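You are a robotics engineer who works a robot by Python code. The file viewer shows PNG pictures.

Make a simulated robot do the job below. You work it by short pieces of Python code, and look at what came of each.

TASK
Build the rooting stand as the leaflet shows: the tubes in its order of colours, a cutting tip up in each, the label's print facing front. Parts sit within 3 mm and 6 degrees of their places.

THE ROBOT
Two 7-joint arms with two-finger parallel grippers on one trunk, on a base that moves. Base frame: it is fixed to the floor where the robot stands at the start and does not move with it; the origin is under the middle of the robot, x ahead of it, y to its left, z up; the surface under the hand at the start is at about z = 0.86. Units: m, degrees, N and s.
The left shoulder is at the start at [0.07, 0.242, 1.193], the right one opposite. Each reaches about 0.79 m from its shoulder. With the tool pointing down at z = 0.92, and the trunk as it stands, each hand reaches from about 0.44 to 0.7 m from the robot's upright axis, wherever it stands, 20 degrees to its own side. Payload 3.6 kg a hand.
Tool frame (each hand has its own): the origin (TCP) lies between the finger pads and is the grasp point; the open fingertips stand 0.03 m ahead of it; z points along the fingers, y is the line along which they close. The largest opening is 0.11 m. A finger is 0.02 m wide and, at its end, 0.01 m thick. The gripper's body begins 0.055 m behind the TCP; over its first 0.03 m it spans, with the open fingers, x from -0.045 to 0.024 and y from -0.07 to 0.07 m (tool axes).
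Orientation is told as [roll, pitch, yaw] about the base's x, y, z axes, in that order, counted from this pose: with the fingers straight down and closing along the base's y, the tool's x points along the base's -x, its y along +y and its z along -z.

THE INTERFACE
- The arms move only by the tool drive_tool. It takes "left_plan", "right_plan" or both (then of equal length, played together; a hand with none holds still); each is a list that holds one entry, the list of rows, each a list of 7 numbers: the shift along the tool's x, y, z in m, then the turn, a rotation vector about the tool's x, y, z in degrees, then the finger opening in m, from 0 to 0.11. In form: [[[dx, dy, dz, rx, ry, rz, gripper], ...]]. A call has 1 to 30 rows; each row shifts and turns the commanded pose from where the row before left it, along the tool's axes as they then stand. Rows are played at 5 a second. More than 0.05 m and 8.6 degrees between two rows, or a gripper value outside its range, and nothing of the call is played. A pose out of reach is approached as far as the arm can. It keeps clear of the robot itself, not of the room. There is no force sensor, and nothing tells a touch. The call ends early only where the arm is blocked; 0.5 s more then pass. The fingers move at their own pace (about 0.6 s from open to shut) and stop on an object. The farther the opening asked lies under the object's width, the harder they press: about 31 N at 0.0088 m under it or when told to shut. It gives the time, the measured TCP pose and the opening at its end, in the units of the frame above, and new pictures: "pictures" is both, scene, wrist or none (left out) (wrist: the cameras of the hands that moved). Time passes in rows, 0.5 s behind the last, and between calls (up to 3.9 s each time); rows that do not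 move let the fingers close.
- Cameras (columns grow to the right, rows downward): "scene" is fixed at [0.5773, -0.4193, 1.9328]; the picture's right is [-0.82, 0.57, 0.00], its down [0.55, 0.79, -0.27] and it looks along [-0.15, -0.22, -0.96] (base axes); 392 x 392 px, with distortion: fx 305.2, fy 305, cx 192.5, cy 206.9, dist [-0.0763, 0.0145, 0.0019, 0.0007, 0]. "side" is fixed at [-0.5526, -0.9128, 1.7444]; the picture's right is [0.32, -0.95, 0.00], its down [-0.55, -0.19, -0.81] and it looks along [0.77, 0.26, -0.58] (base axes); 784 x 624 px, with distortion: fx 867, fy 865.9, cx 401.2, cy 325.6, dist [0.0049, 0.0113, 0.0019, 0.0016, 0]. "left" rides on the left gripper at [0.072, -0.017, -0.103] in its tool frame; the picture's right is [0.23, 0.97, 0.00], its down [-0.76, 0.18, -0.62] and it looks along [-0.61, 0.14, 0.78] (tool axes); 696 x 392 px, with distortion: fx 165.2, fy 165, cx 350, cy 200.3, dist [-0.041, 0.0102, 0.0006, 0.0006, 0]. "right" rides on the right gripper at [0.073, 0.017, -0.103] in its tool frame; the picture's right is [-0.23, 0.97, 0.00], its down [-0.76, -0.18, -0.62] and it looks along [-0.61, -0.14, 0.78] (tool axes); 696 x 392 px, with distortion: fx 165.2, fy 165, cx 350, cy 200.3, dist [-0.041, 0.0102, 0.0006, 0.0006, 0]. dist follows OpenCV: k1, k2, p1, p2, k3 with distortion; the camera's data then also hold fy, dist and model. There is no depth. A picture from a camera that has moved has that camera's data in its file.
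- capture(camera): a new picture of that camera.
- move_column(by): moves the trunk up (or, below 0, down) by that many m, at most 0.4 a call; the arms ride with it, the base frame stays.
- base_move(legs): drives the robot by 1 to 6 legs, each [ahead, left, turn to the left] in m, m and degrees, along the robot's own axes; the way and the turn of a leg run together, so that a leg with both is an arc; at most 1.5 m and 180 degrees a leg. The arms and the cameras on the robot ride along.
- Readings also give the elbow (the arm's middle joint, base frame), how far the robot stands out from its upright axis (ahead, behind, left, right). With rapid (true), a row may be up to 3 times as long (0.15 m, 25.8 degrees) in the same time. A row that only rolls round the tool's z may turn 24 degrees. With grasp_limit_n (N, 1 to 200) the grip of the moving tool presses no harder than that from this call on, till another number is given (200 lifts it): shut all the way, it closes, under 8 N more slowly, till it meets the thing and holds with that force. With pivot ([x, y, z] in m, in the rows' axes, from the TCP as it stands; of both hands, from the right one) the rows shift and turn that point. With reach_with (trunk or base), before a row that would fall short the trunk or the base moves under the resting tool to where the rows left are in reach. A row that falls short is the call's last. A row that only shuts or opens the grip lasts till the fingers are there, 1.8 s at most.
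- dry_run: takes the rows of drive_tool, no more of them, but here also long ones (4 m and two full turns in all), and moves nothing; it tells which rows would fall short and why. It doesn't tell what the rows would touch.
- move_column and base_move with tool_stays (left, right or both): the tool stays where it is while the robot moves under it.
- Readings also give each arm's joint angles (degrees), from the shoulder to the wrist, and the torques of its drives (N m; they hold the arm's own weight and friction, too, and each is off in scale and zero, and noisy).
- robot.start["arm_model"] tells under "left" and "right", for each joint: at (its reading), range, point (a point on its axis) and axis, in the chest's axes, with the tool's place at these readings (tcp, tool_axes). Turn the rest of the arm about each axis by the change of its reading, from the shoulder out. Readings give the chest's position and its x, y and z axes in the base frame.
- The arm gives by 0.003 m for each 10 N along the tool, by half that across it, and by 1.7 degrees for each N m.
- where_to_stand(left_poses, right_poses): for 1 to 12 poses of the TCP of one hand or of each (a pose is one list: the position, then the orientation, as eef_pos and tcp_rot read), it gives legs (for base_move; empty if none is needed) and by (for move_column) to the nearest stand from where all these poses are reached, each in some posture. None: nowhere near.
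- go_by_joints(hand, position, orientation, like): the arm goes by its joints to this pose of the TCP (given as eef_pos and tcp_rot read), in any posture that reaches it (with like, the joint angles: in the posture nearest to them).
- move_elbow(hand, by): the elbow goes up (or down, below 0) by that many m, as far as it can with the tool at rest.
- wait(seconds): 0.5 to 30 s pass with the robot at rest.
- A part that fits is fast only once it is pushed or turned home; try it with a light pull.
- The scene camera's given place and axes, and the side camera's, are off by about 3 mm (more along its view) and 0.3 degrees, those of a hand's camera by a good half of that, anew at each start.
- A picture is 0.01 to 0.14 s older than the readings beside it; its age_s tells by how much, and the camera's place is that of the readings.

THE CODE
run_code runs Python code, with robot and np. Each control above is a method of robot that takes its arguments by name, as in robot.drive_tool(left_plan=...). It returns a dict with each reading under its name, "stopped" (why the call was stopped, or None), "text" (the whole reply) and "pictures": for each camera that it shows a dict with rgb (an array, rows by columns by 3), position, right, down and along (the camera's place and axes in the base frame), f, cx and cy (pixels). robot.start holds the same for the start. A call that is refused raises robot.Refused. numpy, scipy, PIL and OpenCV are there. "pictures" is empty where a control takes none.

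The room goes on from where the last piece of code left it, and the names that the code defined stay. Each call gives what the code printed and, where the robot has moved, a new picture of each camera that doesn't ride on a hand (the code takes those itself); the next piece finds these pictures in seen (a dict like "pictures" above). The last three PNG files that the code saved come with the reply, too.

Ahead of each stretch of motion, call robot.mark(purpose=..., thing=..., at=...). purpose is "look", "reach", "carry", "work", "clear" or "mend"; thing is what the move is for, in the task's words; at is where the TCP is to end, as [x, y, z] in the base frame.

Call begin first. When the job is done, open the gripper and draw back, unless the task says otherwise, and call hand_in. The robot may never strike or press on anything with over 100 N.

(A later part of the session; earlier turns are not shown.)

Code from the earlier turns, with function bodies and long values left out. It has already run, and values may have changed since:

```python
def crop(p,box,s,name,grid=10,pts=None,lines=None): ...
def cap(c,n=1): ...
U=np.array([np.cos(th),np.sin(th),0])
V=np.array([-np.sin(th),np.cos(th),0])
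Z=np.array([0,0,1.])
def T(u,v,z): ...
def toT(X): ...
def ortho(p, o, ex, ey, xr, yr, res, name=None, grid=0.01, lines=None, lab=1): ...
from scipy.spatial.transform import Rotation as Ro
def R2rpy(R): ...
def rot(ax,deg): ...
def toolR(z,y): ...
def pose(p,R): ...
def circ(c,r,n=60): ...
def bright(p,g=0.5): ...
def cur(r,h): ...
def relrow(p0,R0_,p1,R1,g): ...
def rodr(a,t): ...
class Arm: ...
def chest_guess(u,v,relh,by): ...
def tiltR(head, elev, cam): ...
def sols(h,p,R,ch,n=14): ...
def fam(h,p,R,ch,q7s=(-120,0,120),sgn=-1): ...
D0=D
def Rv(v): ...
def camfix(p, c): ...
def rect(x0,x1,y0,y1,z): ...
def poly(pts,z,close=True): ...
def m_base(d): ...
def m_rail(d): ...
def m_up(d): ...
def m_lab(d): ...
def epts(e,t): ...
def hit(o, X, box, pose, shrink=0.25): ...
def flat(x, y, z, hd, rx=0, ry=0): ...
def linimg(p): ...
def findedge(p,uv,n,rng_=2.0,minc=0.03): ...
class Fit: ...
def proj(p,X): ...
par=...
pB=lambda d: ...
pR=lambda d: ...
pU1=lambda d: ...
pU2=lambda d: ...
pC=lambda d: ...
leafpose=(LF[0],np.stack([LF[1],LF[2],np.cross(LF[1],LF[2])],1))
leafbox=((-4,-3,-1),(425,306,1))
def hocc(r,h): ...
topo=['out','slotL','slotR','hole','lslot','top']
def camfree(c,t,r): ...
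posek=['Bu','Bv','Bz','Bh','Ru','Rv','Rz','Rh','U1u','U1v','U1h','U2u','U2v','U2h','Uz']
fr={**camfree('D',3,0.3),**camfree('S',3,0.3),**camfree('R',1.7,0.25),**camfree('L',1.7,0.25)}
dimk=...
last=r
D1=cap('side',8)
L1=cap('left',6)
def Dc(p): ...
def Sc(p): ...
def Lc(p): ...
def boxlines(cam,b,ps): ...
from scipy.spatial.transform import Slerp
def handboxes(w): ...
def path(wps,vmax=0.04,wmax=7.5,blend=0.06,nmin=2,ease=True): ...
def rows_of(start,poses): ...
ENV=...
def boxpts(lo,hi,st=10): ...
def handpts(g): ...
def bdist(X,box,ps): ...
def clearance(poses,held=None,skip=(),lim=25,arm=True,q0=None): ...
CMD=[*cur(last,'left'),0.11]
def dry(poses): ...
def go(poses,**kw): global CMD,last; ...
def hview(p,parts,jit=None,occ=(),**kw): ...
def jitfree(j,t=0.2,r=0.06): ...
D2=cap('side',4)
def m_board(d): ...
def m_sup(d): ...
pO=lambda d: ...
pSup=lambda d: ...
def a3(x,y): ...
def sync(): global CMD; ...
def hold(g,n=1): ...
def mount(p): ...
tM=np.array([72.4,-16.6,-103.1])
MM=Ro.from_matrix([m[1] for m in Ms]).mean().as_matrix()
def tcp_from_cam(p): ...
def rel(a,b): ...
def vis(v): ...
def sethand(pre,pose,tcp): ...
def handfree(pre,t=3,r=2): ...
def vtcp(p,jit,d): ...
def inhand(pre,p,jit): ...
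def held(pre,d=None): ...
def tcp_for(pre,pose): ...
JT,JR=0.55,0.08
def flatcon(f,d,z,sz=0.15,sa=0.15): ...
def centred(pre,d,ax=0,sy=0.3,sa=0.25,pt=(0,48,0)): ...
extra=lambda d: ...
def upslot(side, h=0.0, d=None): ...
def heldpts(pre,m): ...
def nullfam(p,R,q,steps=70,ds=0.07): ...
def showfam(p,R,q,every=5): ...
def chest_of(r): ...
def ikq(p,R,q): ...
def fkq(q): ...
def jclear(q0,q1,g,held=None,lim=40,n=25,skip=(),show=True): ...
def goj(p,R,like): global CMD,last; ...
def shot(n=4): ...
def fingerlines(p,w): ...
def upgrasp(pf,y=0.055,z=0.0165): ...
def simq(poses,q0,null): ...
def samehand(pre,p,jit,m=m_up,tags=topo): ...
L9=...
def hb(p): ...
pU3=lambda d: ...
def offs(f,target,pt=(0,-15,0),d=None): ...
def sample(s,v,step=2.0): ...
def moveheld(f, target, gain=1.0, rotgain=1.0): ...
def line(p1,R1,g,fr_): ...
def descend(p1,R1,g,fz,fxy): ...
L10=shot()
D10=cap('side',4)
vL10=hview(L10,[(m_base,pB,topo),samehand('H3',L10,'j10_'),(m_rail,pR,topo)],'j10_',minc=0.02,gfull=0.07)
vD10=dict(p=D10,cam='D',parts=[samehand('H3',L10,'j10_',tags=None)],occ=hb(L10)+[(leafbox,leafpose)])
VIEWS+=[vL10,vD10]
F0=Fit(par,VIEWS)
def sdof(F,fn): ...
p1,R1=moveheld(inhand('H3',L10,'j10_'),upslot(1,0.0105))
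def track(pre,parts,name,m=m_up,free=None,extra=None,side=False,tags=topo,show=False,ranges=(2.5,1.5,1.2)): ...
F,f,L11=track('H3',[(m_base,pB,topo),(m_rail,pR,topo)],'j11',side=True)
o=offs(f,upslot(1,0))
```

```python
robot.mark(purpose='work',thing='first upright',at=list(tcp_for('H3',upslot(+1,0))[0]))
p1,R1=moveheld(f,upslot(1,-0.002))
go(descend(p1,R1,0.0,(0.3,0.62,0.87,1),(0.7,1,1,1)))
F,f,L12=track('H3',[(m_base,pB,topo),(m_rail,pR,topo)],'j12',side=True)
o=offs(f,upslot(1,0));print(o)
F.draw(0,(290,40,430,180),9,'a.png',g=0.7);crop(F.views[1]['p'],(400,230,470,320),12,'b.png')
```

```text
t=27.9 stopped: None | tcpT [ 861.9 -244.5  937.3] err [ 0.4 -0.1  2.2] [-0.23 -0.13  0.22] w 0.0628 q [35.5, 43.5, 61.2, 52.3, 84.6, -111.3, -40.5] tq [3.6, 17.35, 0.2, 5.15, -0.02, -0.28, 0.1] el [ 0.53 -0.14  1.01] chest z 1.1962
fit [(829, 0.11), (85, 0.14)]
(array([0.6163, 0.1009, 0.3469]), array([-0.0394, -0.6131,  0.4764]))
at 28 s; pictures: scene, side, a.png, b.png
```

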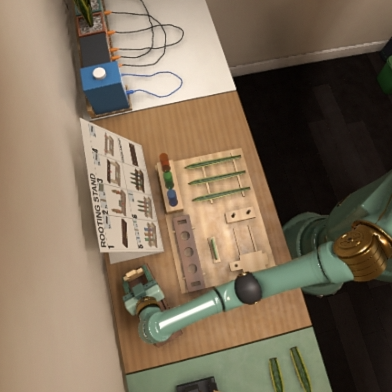

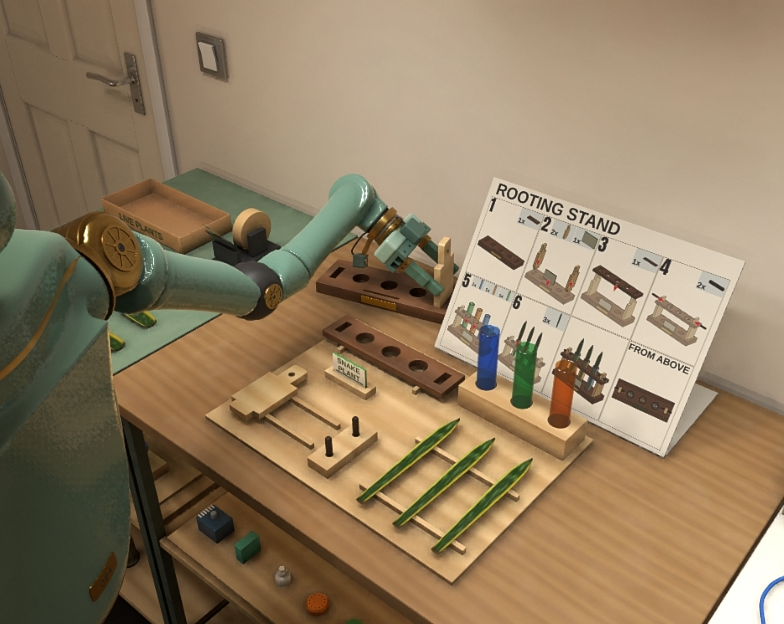

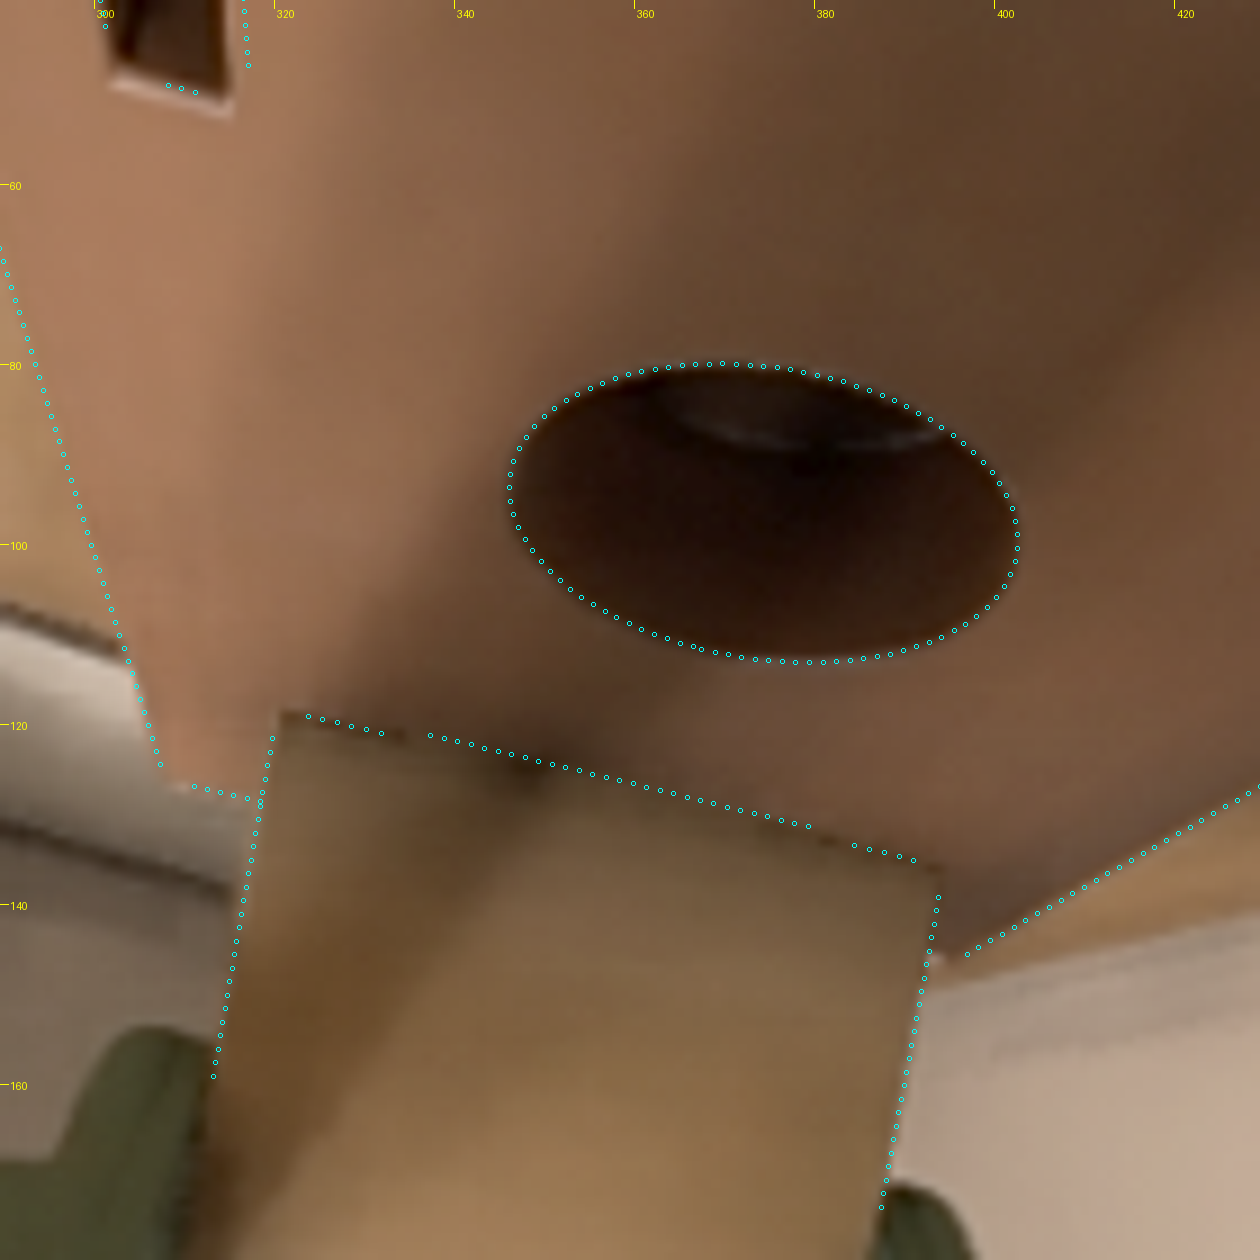

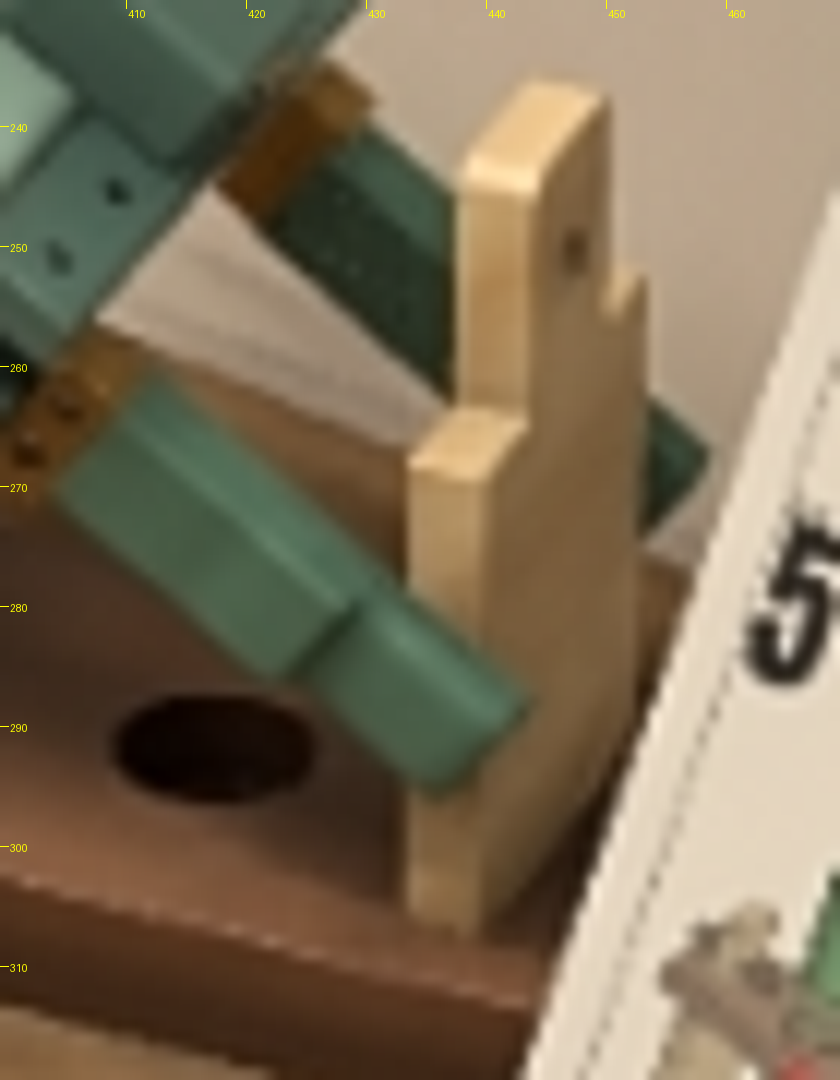

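```python
pSeat=(CMD[0].copy(),CMD[1].copy())
go(line(CMD[0]+0.0048*Z,CMD[1],0.0,(0.6,1)))
F,f,L13=track('H3',[(m_base,pB,topo)],'j13',side=False)
o=offs(f,upslot(1,0));print(o)
F.draw(0,(290,40,430,180),9,'a.png',g=0.7)
D13=cap('side',4)
df=np.abs(D13['rgb'].astype(int)-D10['rgb']).sum(2)
crop(np.clip(df*3,0,255).astype(np.uint8)[...,None].repeat(3,2),(300,230,470,340),7,'b.png')
```

```text
t=28.7 stopped: None | tcpT [ 862.1 -245.5  939.4] err [ 0.6 -1.1 -0.5] [0.17 0.29 0.11] w 0.0628 q [35.6, 43.6, 60.7, 52.5, 84.6, -111.8, -39.7] tq [5.97, 21.86, 0.24, 6.44, 1.1, 0.75, 0.09] el [ 0.53 -0.14  1.01] chest z 1.1961
fit [(320, 0.25)]
(array([ 1.6331, -0.0724,  0.6437]), array([-0.2539, -0.1957,  0.2011]))
at 29 s; pictures: scene, side, a.png, b.png
```

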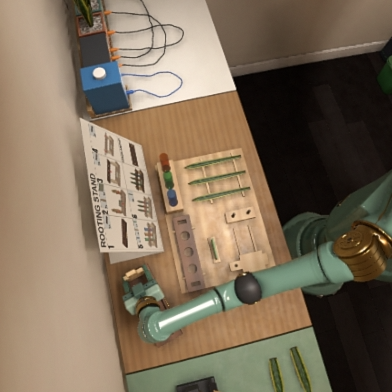

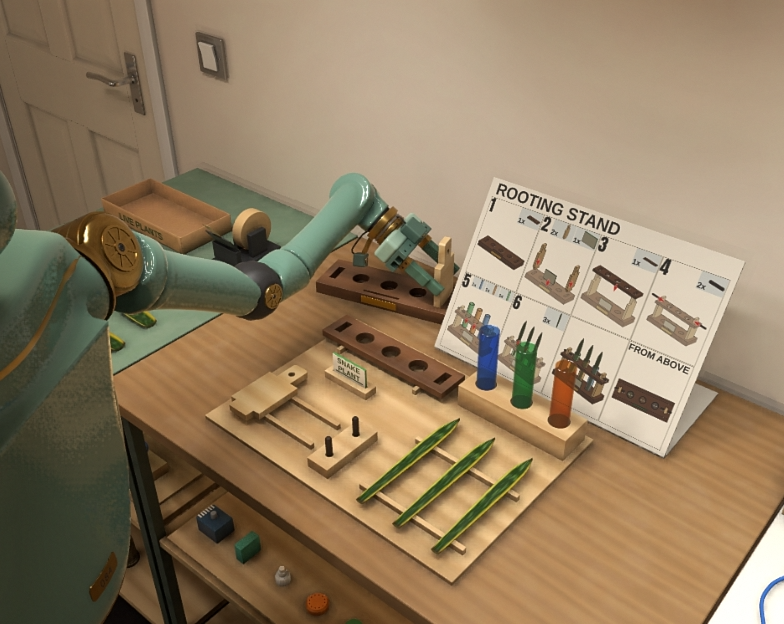

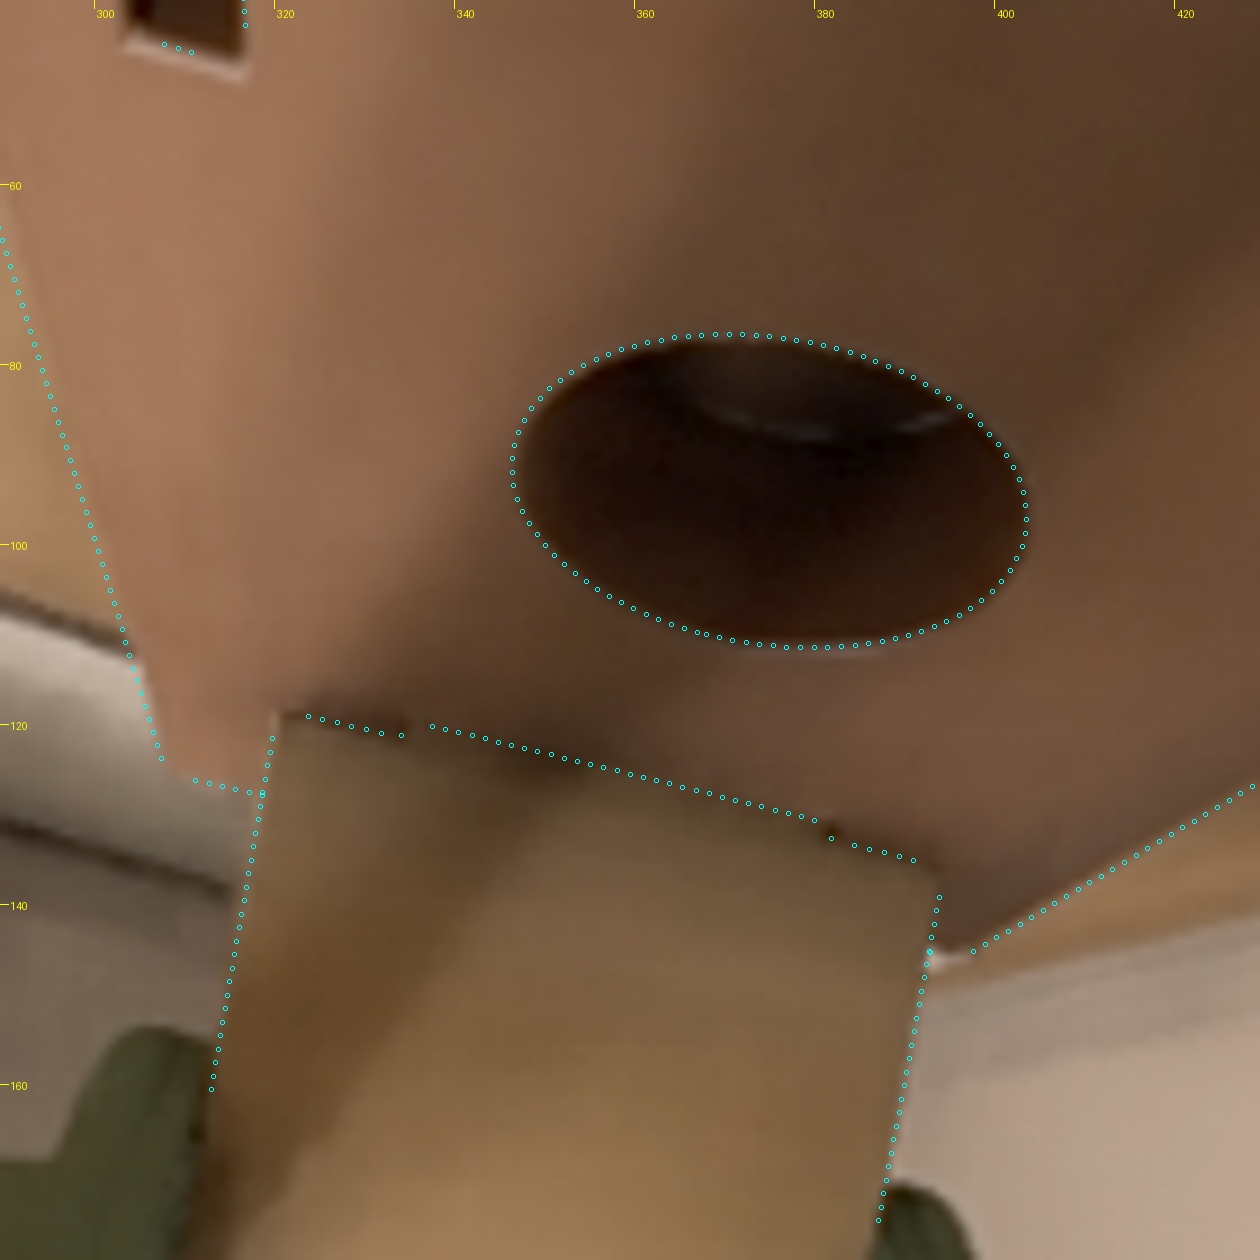

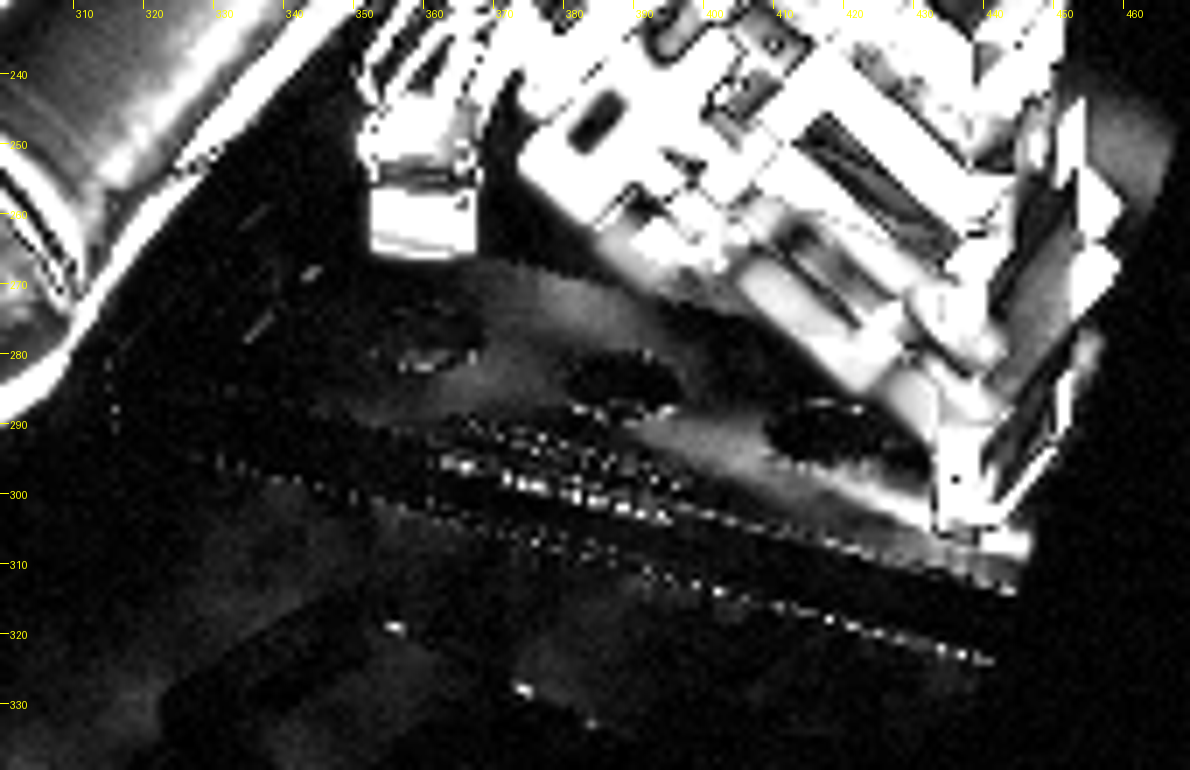

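```python
for i in range(6):par['j13_%d'%i]=0.
F.run(jitfree('j13_',JT,JR),ranges=(4,3,2,1.3));print(offs(f,upslot(1,0)))
pd=pSeat[0]-0.002*Z
go(line(pd,CMD[1],0.0,(0.5,0.85,1)))
F,f,L14=track('H3',[(m_base,pB,topo),(m_rail,pR,topo)],'j14',side=True,ranges=(3.5,2.5,1.5,1.2))
print(offs(f,upslot(1,0)))
F.draw(0,(290,40,430,180),9,'a.png',g=0.7)
```

```text
j13_0=-1.10(0.10) j13_1=-1.34(0.09) j13_2=-1.16(0.08) j13_3=-0.04(0.05) j13_4=0.12(0.05) j13_5=-0.08(0.06)
views: [(408, 0.15)]
(array([ 0.69  , -0.4365,  1.1262]), array([-0.2767, -0.111 ,  0.4244]))
t=29.3 stopped: None | tcpT [ 861.7 -244.4  938.2] err [0.2 0.  5.1] [-0.4  -0.24  0.2 ] w 0.0628 q [35.5, 43.7, 61.0, 51.6, 84.6, -111.0, -41.0] tq [2.82, 16.15, -0.29, 3.94, -0.62, -0.49, 0.11] el [ 0.53 -0.14  1.01] chest z 1.1974
fit [(833, 0.14), (83, 0.14)]
(array([ 0.7499, -0.257 ,  0.253 ]), array([-0.0905, -0.6343,  0.3537]))
at 29 s; pictures: scene, side, a.png
```

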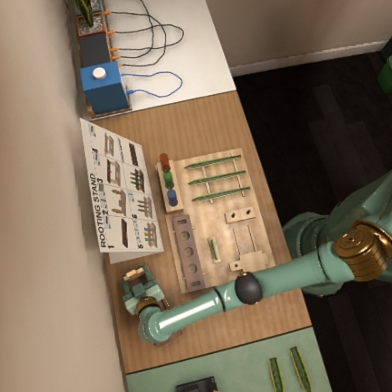

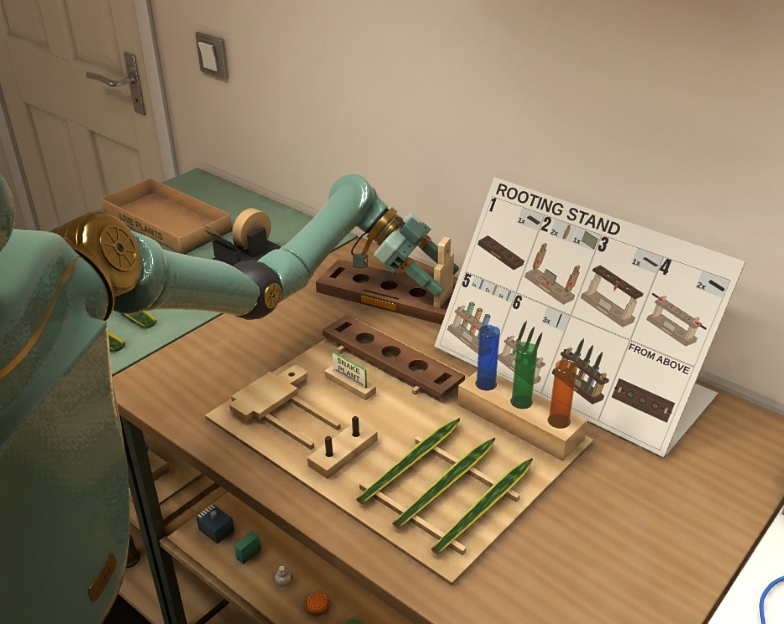

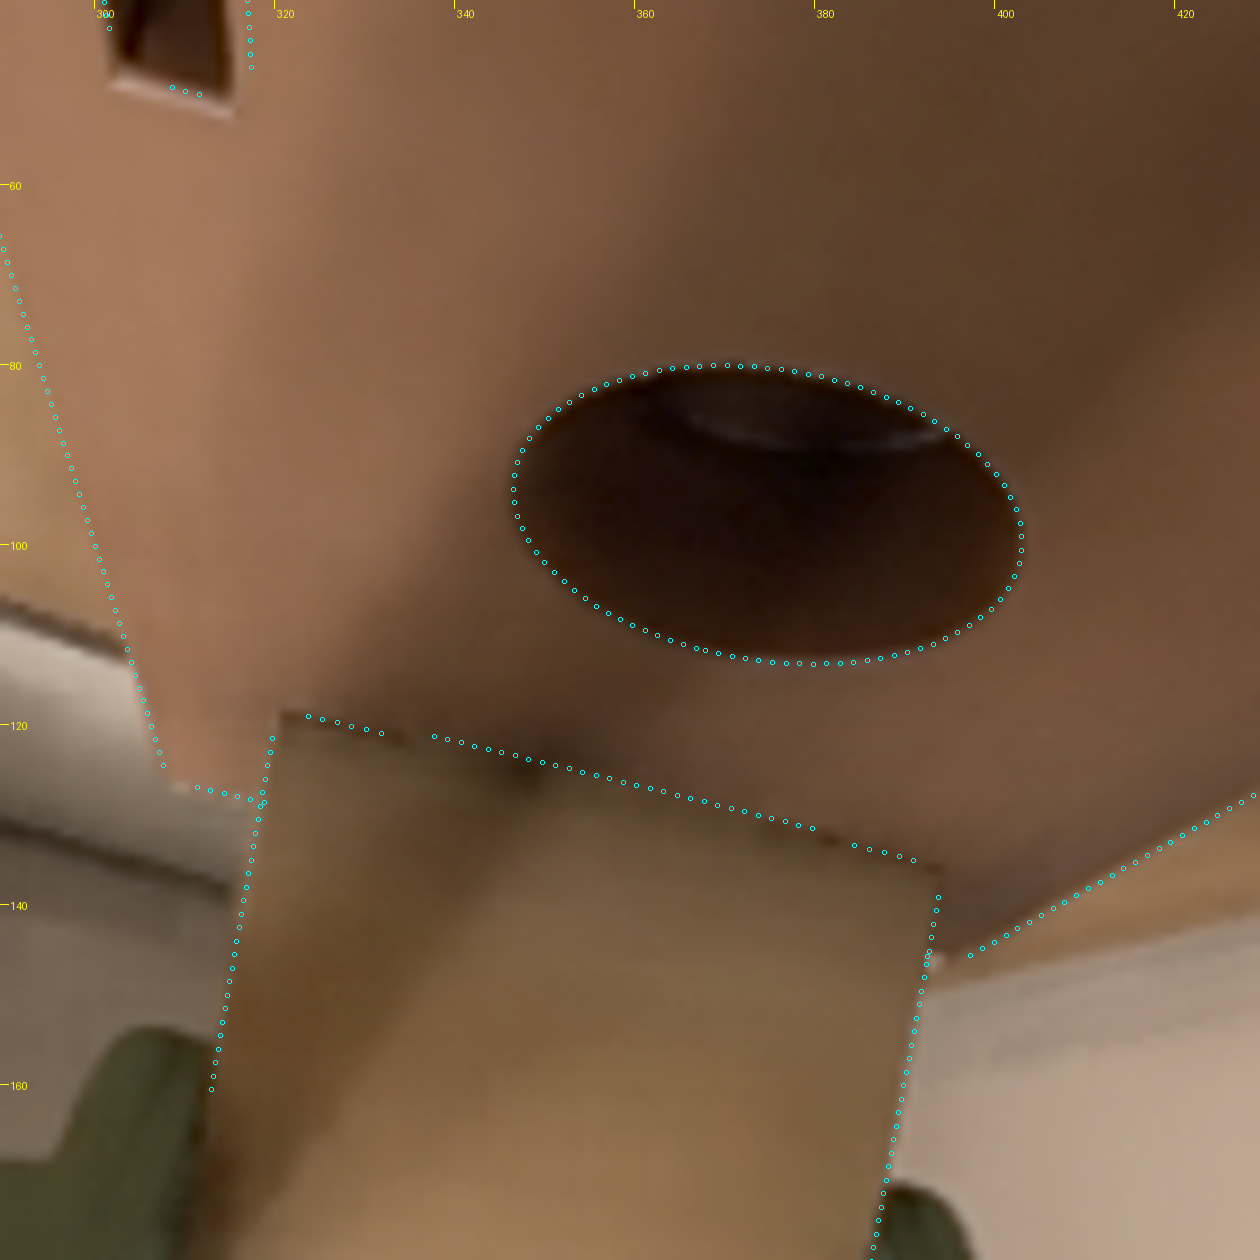

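```python
ENV['upR']=(((-32,0,-6),(32,120,6)),upslot(1,0))
gU,Rg=upgrasp(pU1,y=0.056,z=0.0168);pre=gU-0.05*Rg[:,2]+0.015*Z
p0=CMD[0]+0.0038*Z;Rr=CMD[1]
sl=Slerp([0,1],Ro.from_matrix([Rr,Rg]))
rel_=[(p0,Rr,0.0),(p0,Rr,0.078)]
pa=path([(p0,Rr,0.078),(p0-0.055*Rr[:,2]+0.01*Z,Rr,0.078),(T(0.67,-0.2,1.0),sl(0.45).as_matrix(),0.078),(pre+0.025*Z+0.02*U,sl(0.95).as_matrix(),0.078),(pre,Rg,0.078)],blend=0.04)
clearance(pa,lim=25);print([simq(pa,last['left_joint angles'],n) for n in(0,0.05)]);r=dry(rel_+pa)
if 'every row' in r['text']:
    robot.mark(purpose='clear',thing='first upright',at=list(p0-0.055*Rr[:,2]))
    go(rel_)
    robot.mark(purpose='reach',thing='second upright',at=list(gU))
    go(pa)
    L15=shot();vL15=hview(L15,[(m_up,pU1,topo)],'j15_')
    F=Fit(par,[vL15]);F.run(jitfree('j15_',JT,JR),ranges=(3,2,1.5));F.draw(0,(200,60,520,260),4,'a.png')
    tv=vtcp(L15,'j15_',par);print('vision tcp err',toT(tv[0]-pre)*1e3)
```

```text
rows 19 near: {('fing', 'upR'): (6.0, 0)}
 min margin 10, max err 0.0000, end q [ -47.   69.   49.  116.  152. -124.  116.]
[(array([ -50.,   70.,   51.,  116.,  152., -122.,  114.]), 10, np.float64(0.0002), array([0.51, 0.04, 1.13])), (array([ -50.,   70.,   51.,  116.,  152., -121.,  114.]), 11, np.float64(0.0), array([0.51, 0.04, 1.13]))]
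dry: every row is in reach
t=30.3 stopped: None | tcpT [ 861.  -244.7  935.8] err [-0.5 -0.3 -1.1] [ 0.08 -0.1   0.3 ] w 0.0784 q [35.2, 43.2, 60.9, 53.0, 84.6, -111.4, -40.1] tq [5.14, 20.57, 0.59, 6.49, 0.89, 0.61, 0.05] el [ 0.53 -0.14  1.01] chest z 1.1956
t=34.6 stopped: None | tcpT [ 517.6 -217.1  956.5] err [-1.4  1.   0.9] [ 0.33  0.1  -0.01] w 0.0784 q [-50.7, 69.7, 51.7, 116.8, 152.3, -122.2, 115.0] tq [2.04, 9.56, 8.61, 1.78, 0.61, 0.17, -0.03] el [0.51 0.04 1.13] chest z 1.195
j15_0=0.08(0.25) j15_1=-0.35(0.25) j15_2=0.30(0.26) j15_3=0.01(0.07) j15_4=0.01(0.07) j15_5=0.01(0.05)
views: [(133, 0.11)]
vision tcp err [-2.237  -0.3472  0.1641]
at 35 s; pictures: scene, side, a.png
```

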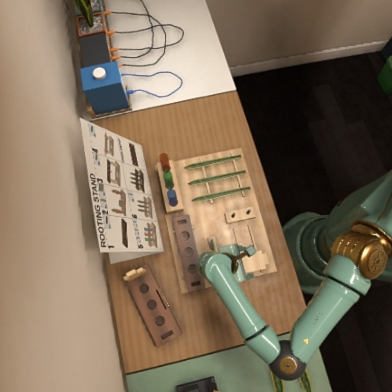

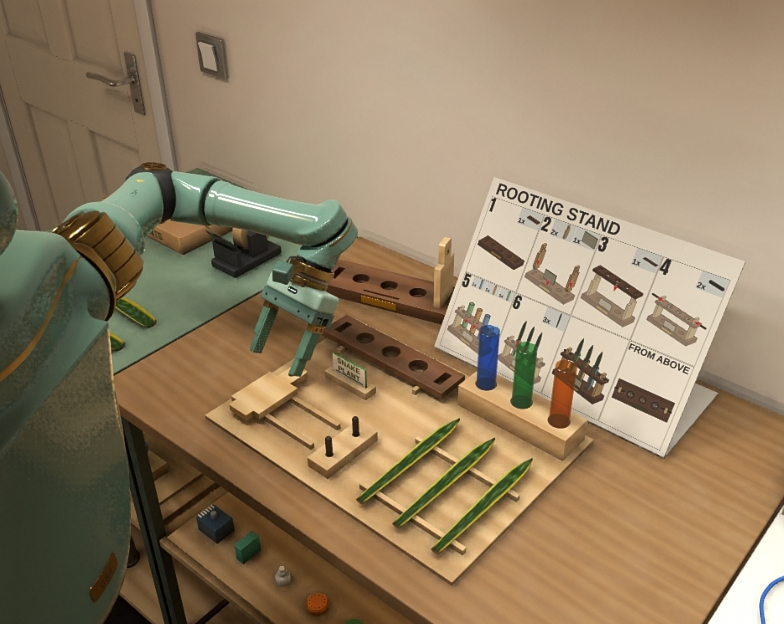

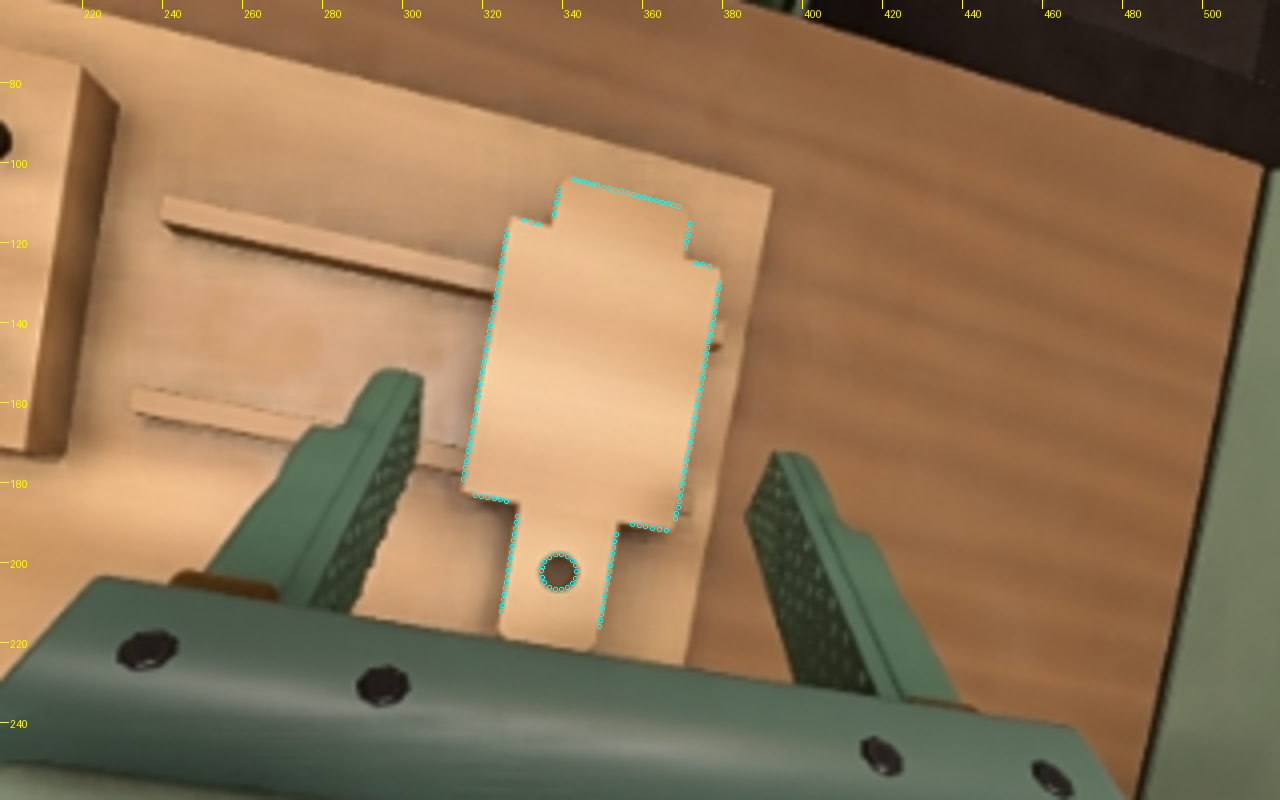

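```python
tg=gU+0.0008*V+0.0015*U-0.0003*Z
ps=line(tg,Rg,0.078,(0.15,0.45,0.75,0.93,1.0))+[(tg,Rg,0.0)]
go(ps)
L16=shot()
sethand('H1',pU1(par),L16['ctcp']);fH1=inhand('H1',L16,'j16_')
vL16=hview(L16,[(m_up,fH1,topo)],'j16_')
F=Fit(par,[vL16]);F.run({**jitfree('j16_',JT,JR),**handfree('H1')},ranges=(3,2,1.5),extra=lambda d:flatcon(fH1,d,d['Uz'])+centred('H1',d,sy=0.5));F.draw(0,(200,60,520,260),4,'a.png')
pT,RT=tcp_for('H1',upslot(-1,0.03));sl=Slerp([0,1],Ro.from_matrix([CMD[1],RT]))
ENV.pop('up1')
ps=path([CMD,(CMD[0]+0.045*Z+0.002*U,sl(0.02).as_matrix(),0),(T(0.63,-0.14,1.0),sl(0.5).as_matrix(),0),(pT+0.022*Z-0.03*U,sl(0.95).as_matrix(),0),(pT,RT,0)],blend=0.04,vmax=0.035,wmax=6.5)
clearance([(p,R,0.063) for p,R,_ in ps],held=heldpts('H1',m_up),lim=25)
print([simq(ps,last['left_joint angles'],n) for n in(0,0.05,0.15)]);r=dry(ps)
```

```text
t=36.9 stopped: None | tcpT [ 493.  -217.8  899.8] err [ 1.1 -0.5  0.5] [ 0.33  0.1  -0.21] w 0.0629 q [-46.2, 67.4, 37.7, 118.4, 139.1, -111.1, 107.9] tq [1.44, 10.73, 7.82, 2.2, 0.51, 0.23, 0.05] el [0.5  0.05 1.11] chest z 1.1951
j16_0=0.10(0.55) j16_1=0.06(0.55) j16_2=-0.76(0.27) j16_3=0.02(0.08) j16_4=-0.01(0.08) j16_5=0.00(0.08) H1x=37.13(0.08) H1y=-0.16(0.06) H1z=46.91(0.25) H1a=-0.05(0.14) H1b=-0.01(0.16) H1c=-0.04(0.11)
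views: [(83, 0.09)]
rows 20 near: {('fing', 'table'): (24.2, 0), ('fing', 'tray'): (17.7, 0), ('held', 'tray'): (24.6, 0), ('held', 'base'): (15.7, 19)}
 min margin 16, max err 0.0000, end q [ -13.   54.   81.   53.  126. -120.  -39.]
[(array([  26.,   54.,   99.,   53.,  105., -164.,  -20.]), 0, np.float64(0.0002), array([ 0.53, -0.07,  1.04])), (array([  -8.,   54.,   83.,   53.,  122., -125.,  -37.]), 17, np.float64(0.0), array([0.49, 0.01, 1.04])), (array([ -14.,   54.,   81.,   53.,  126., -120.,  -39.]), 17, np.float64(0.0), array([0.49, 0.02, 1.04]))]
dry: every row is in reach
at 37 s; pictures: scene, side, a.png
```

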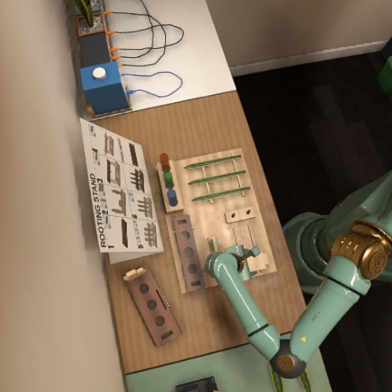

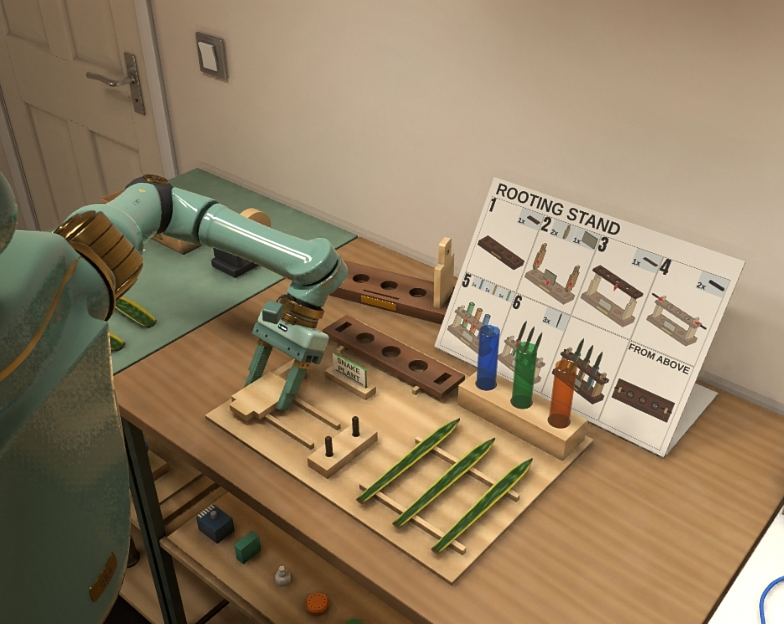

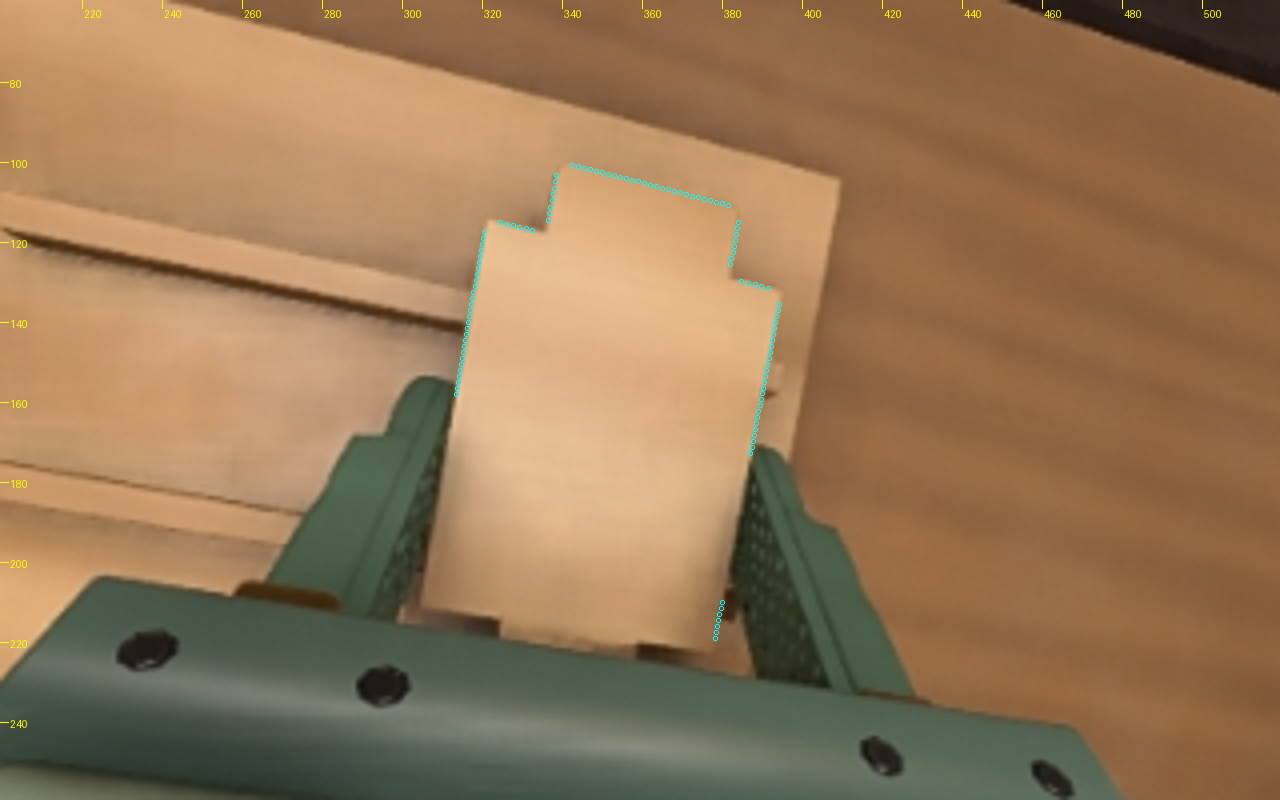

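```python
crop(D2,(195,195,300,290),11,'a.png');crop(D0,(195,195,300,290),11,'c.png')
ortho(Dc(D2),[0,0,0.8595],-V,U,(-0.35,0.05),(0.6,1.0),0.0004,'b.png',grid=0.02)
```

```text
at 37 s; pictures: a.png, c.png, b.png
```

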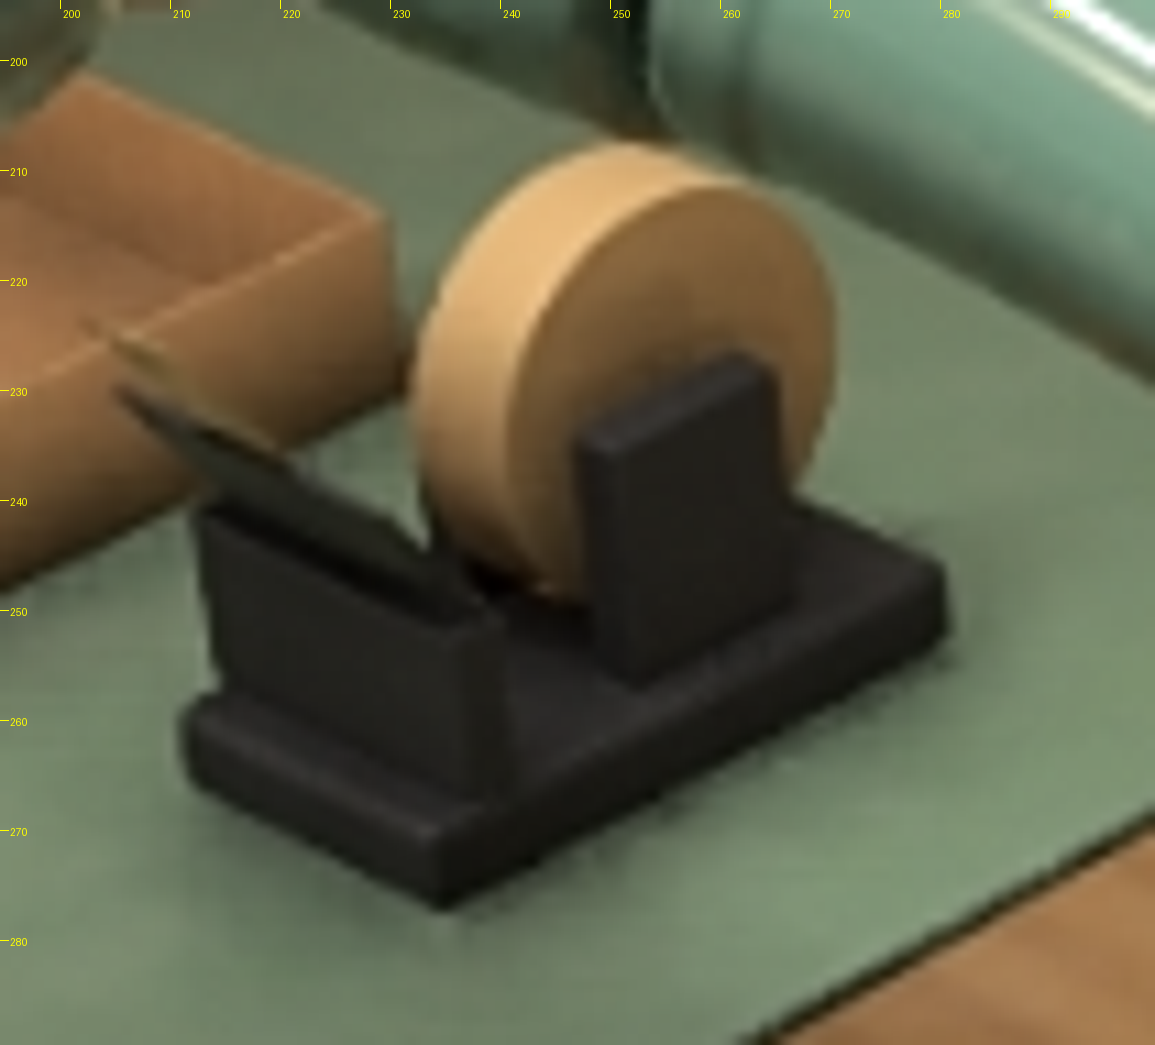

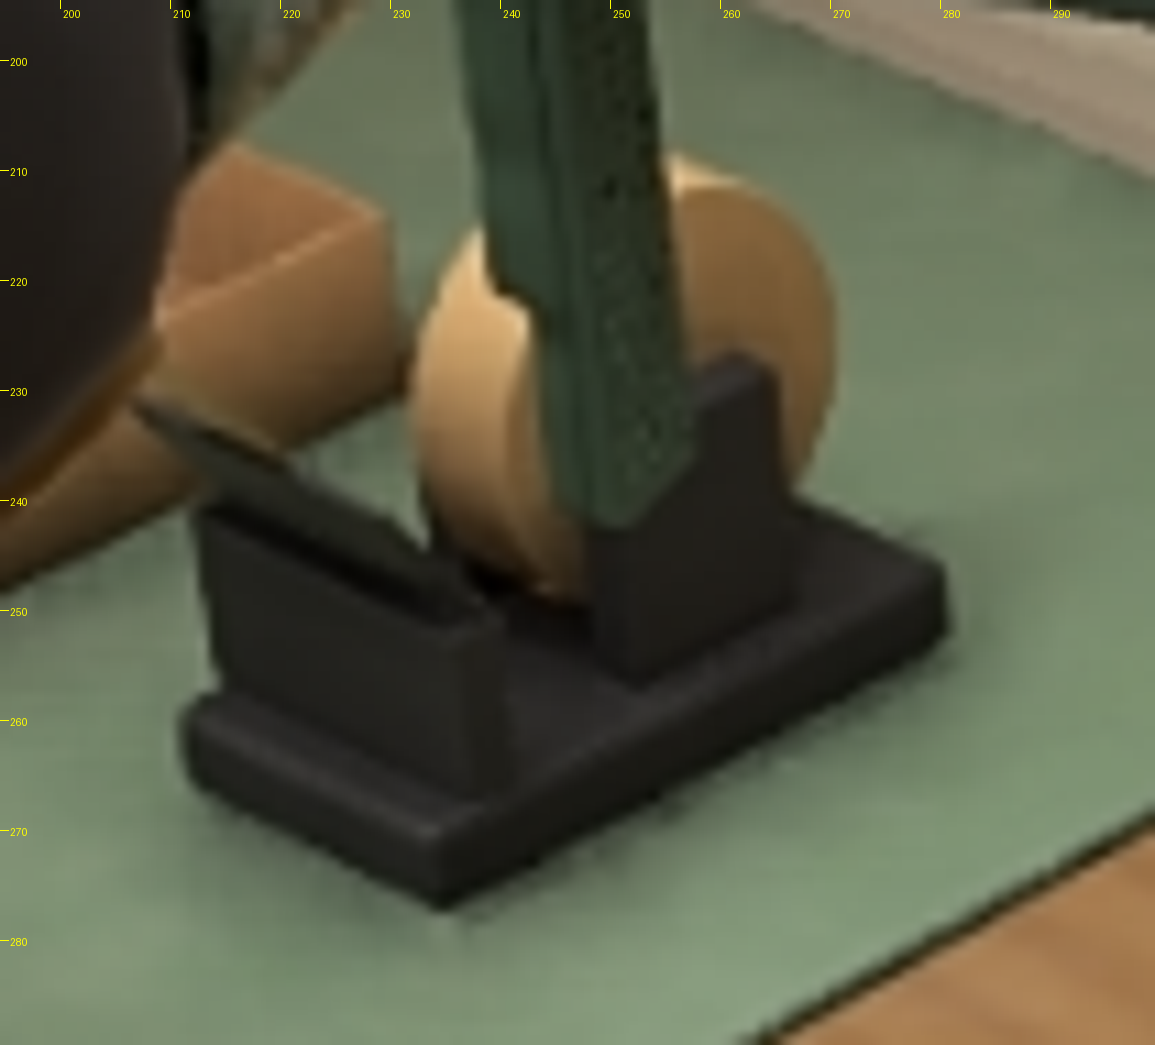

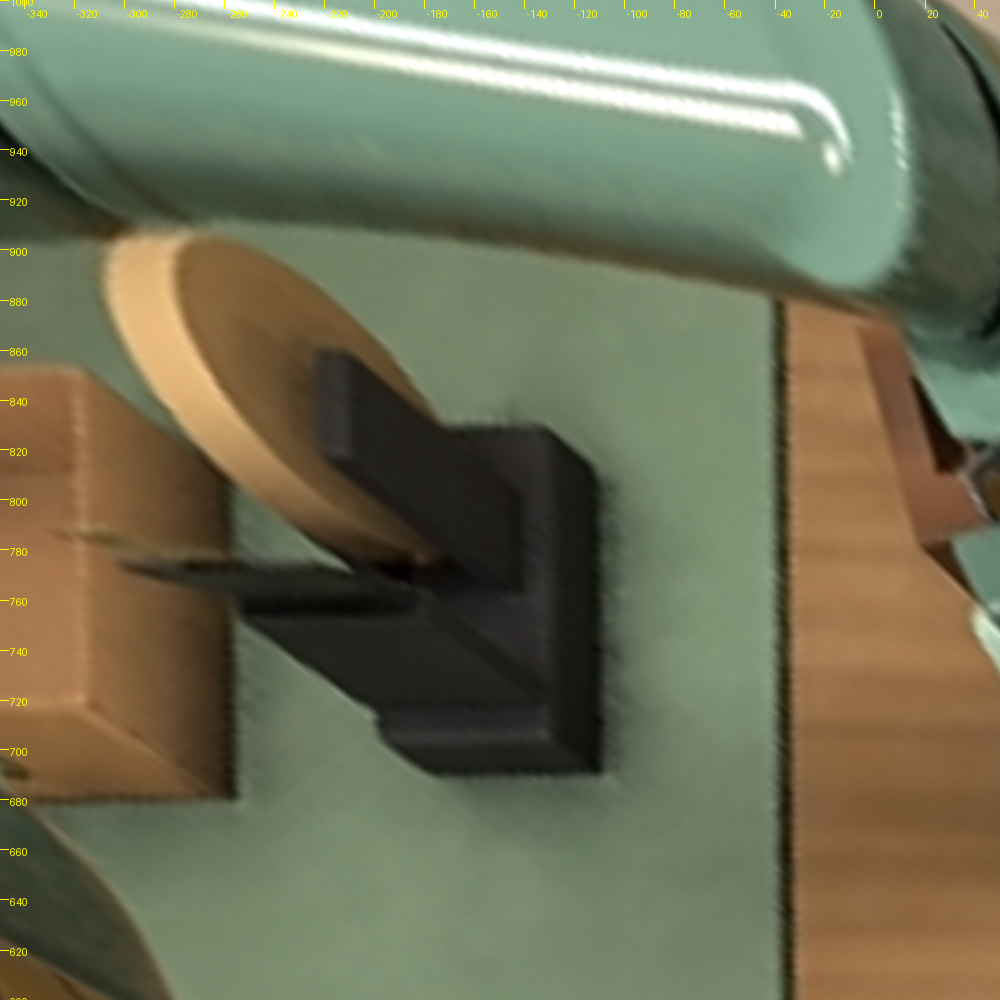

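```python
O=flat(0,0,0,0)
ENV['disp0']=(((-180,688,850),(-108,815,880)),O);ENV['disp1']=(((-168,745,850),(-119,800,925)),O);ENV['disp2']=(((-158,720,850),(-128,815,962)),O);ENV['disp3']=(((-175,680,850),(-112,715,925)),O);ENV['box']=(((-480,678,850),(-255,815,905)),O)
pF,RF=tcp_for('H1',upslot(-1,-0.002))
clearance([(p,R,0.063) for p,R,_ in ps]+[(pF,RF,0.063)],held=heldpts('H1',m_up),lim=45,skip=('table','tray','base','label','pegs','pblock'))
H=handpts(0.063)
for k in H: X=toT(pF+H[k]@RF.T*1e-3);print(k,X.min(0),X.max(0))
```

```text
rows 21 near: {('cam', 'disp2'): (2.6, 20), ('cam', 'disp1'): (1.9, 20), ('cam', 'disp3'): (5.1, 20), ('body', 'disp2'): (31.2, 20), ('cam', 'disp0'): (29.4, 20), ('fore', 'disp2'): (27.7, 20)}
 min margin 16, max err 0.0000, end q [ -10.   53.   79.   48.  122. -118.  -45.]
body [ 0.7093 -0.0241  0.9493] [0.8558 0.1467 1.0795]
cam [0.7184 0.0609 0.9048] [0.7722 0.1254 0.9593]
fing [ 0.741  -0.0764  0.9121] [0.8498 0.0272 0.9791]
at 37 s; pictures: none, as the robot has not moved
```

```python
def campose(tcp): return tcp[0]+tcp[1]@tM*1e-3,tcp[1]@MM
CB=((-15,-15,-28),(15,15,0))
crop(D10,(335,195,400,275),14,'a.png',lines=boxlines(Dc(D10),CB,campose(L10['ctcp'])))
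crop(D1,(75,395,165,475),12,'b.png',lines=boxlines(Dc(D1),CB,campose(L1['ctcp'])))
X=toT(campose((pF,RF))[0]+boxpts(*CB)@campose((pF,RF))[1].T*1e-3);print(X.min(0),X.max(0))
crop(D2,(195,195,300,290),11,'c.png',lines=sum([boxlines(Dc(D2),ENV[k][0],O) for k in('disp1','disp2')],[])+boxlines(Dc(D2),CB,campose((pF,RF))))
```

```text
[0.7231 0.0729 0.9186] [0.7661 0.1138 0.9549]
at 37 s; pictures: a.png, b.png, c.png
```

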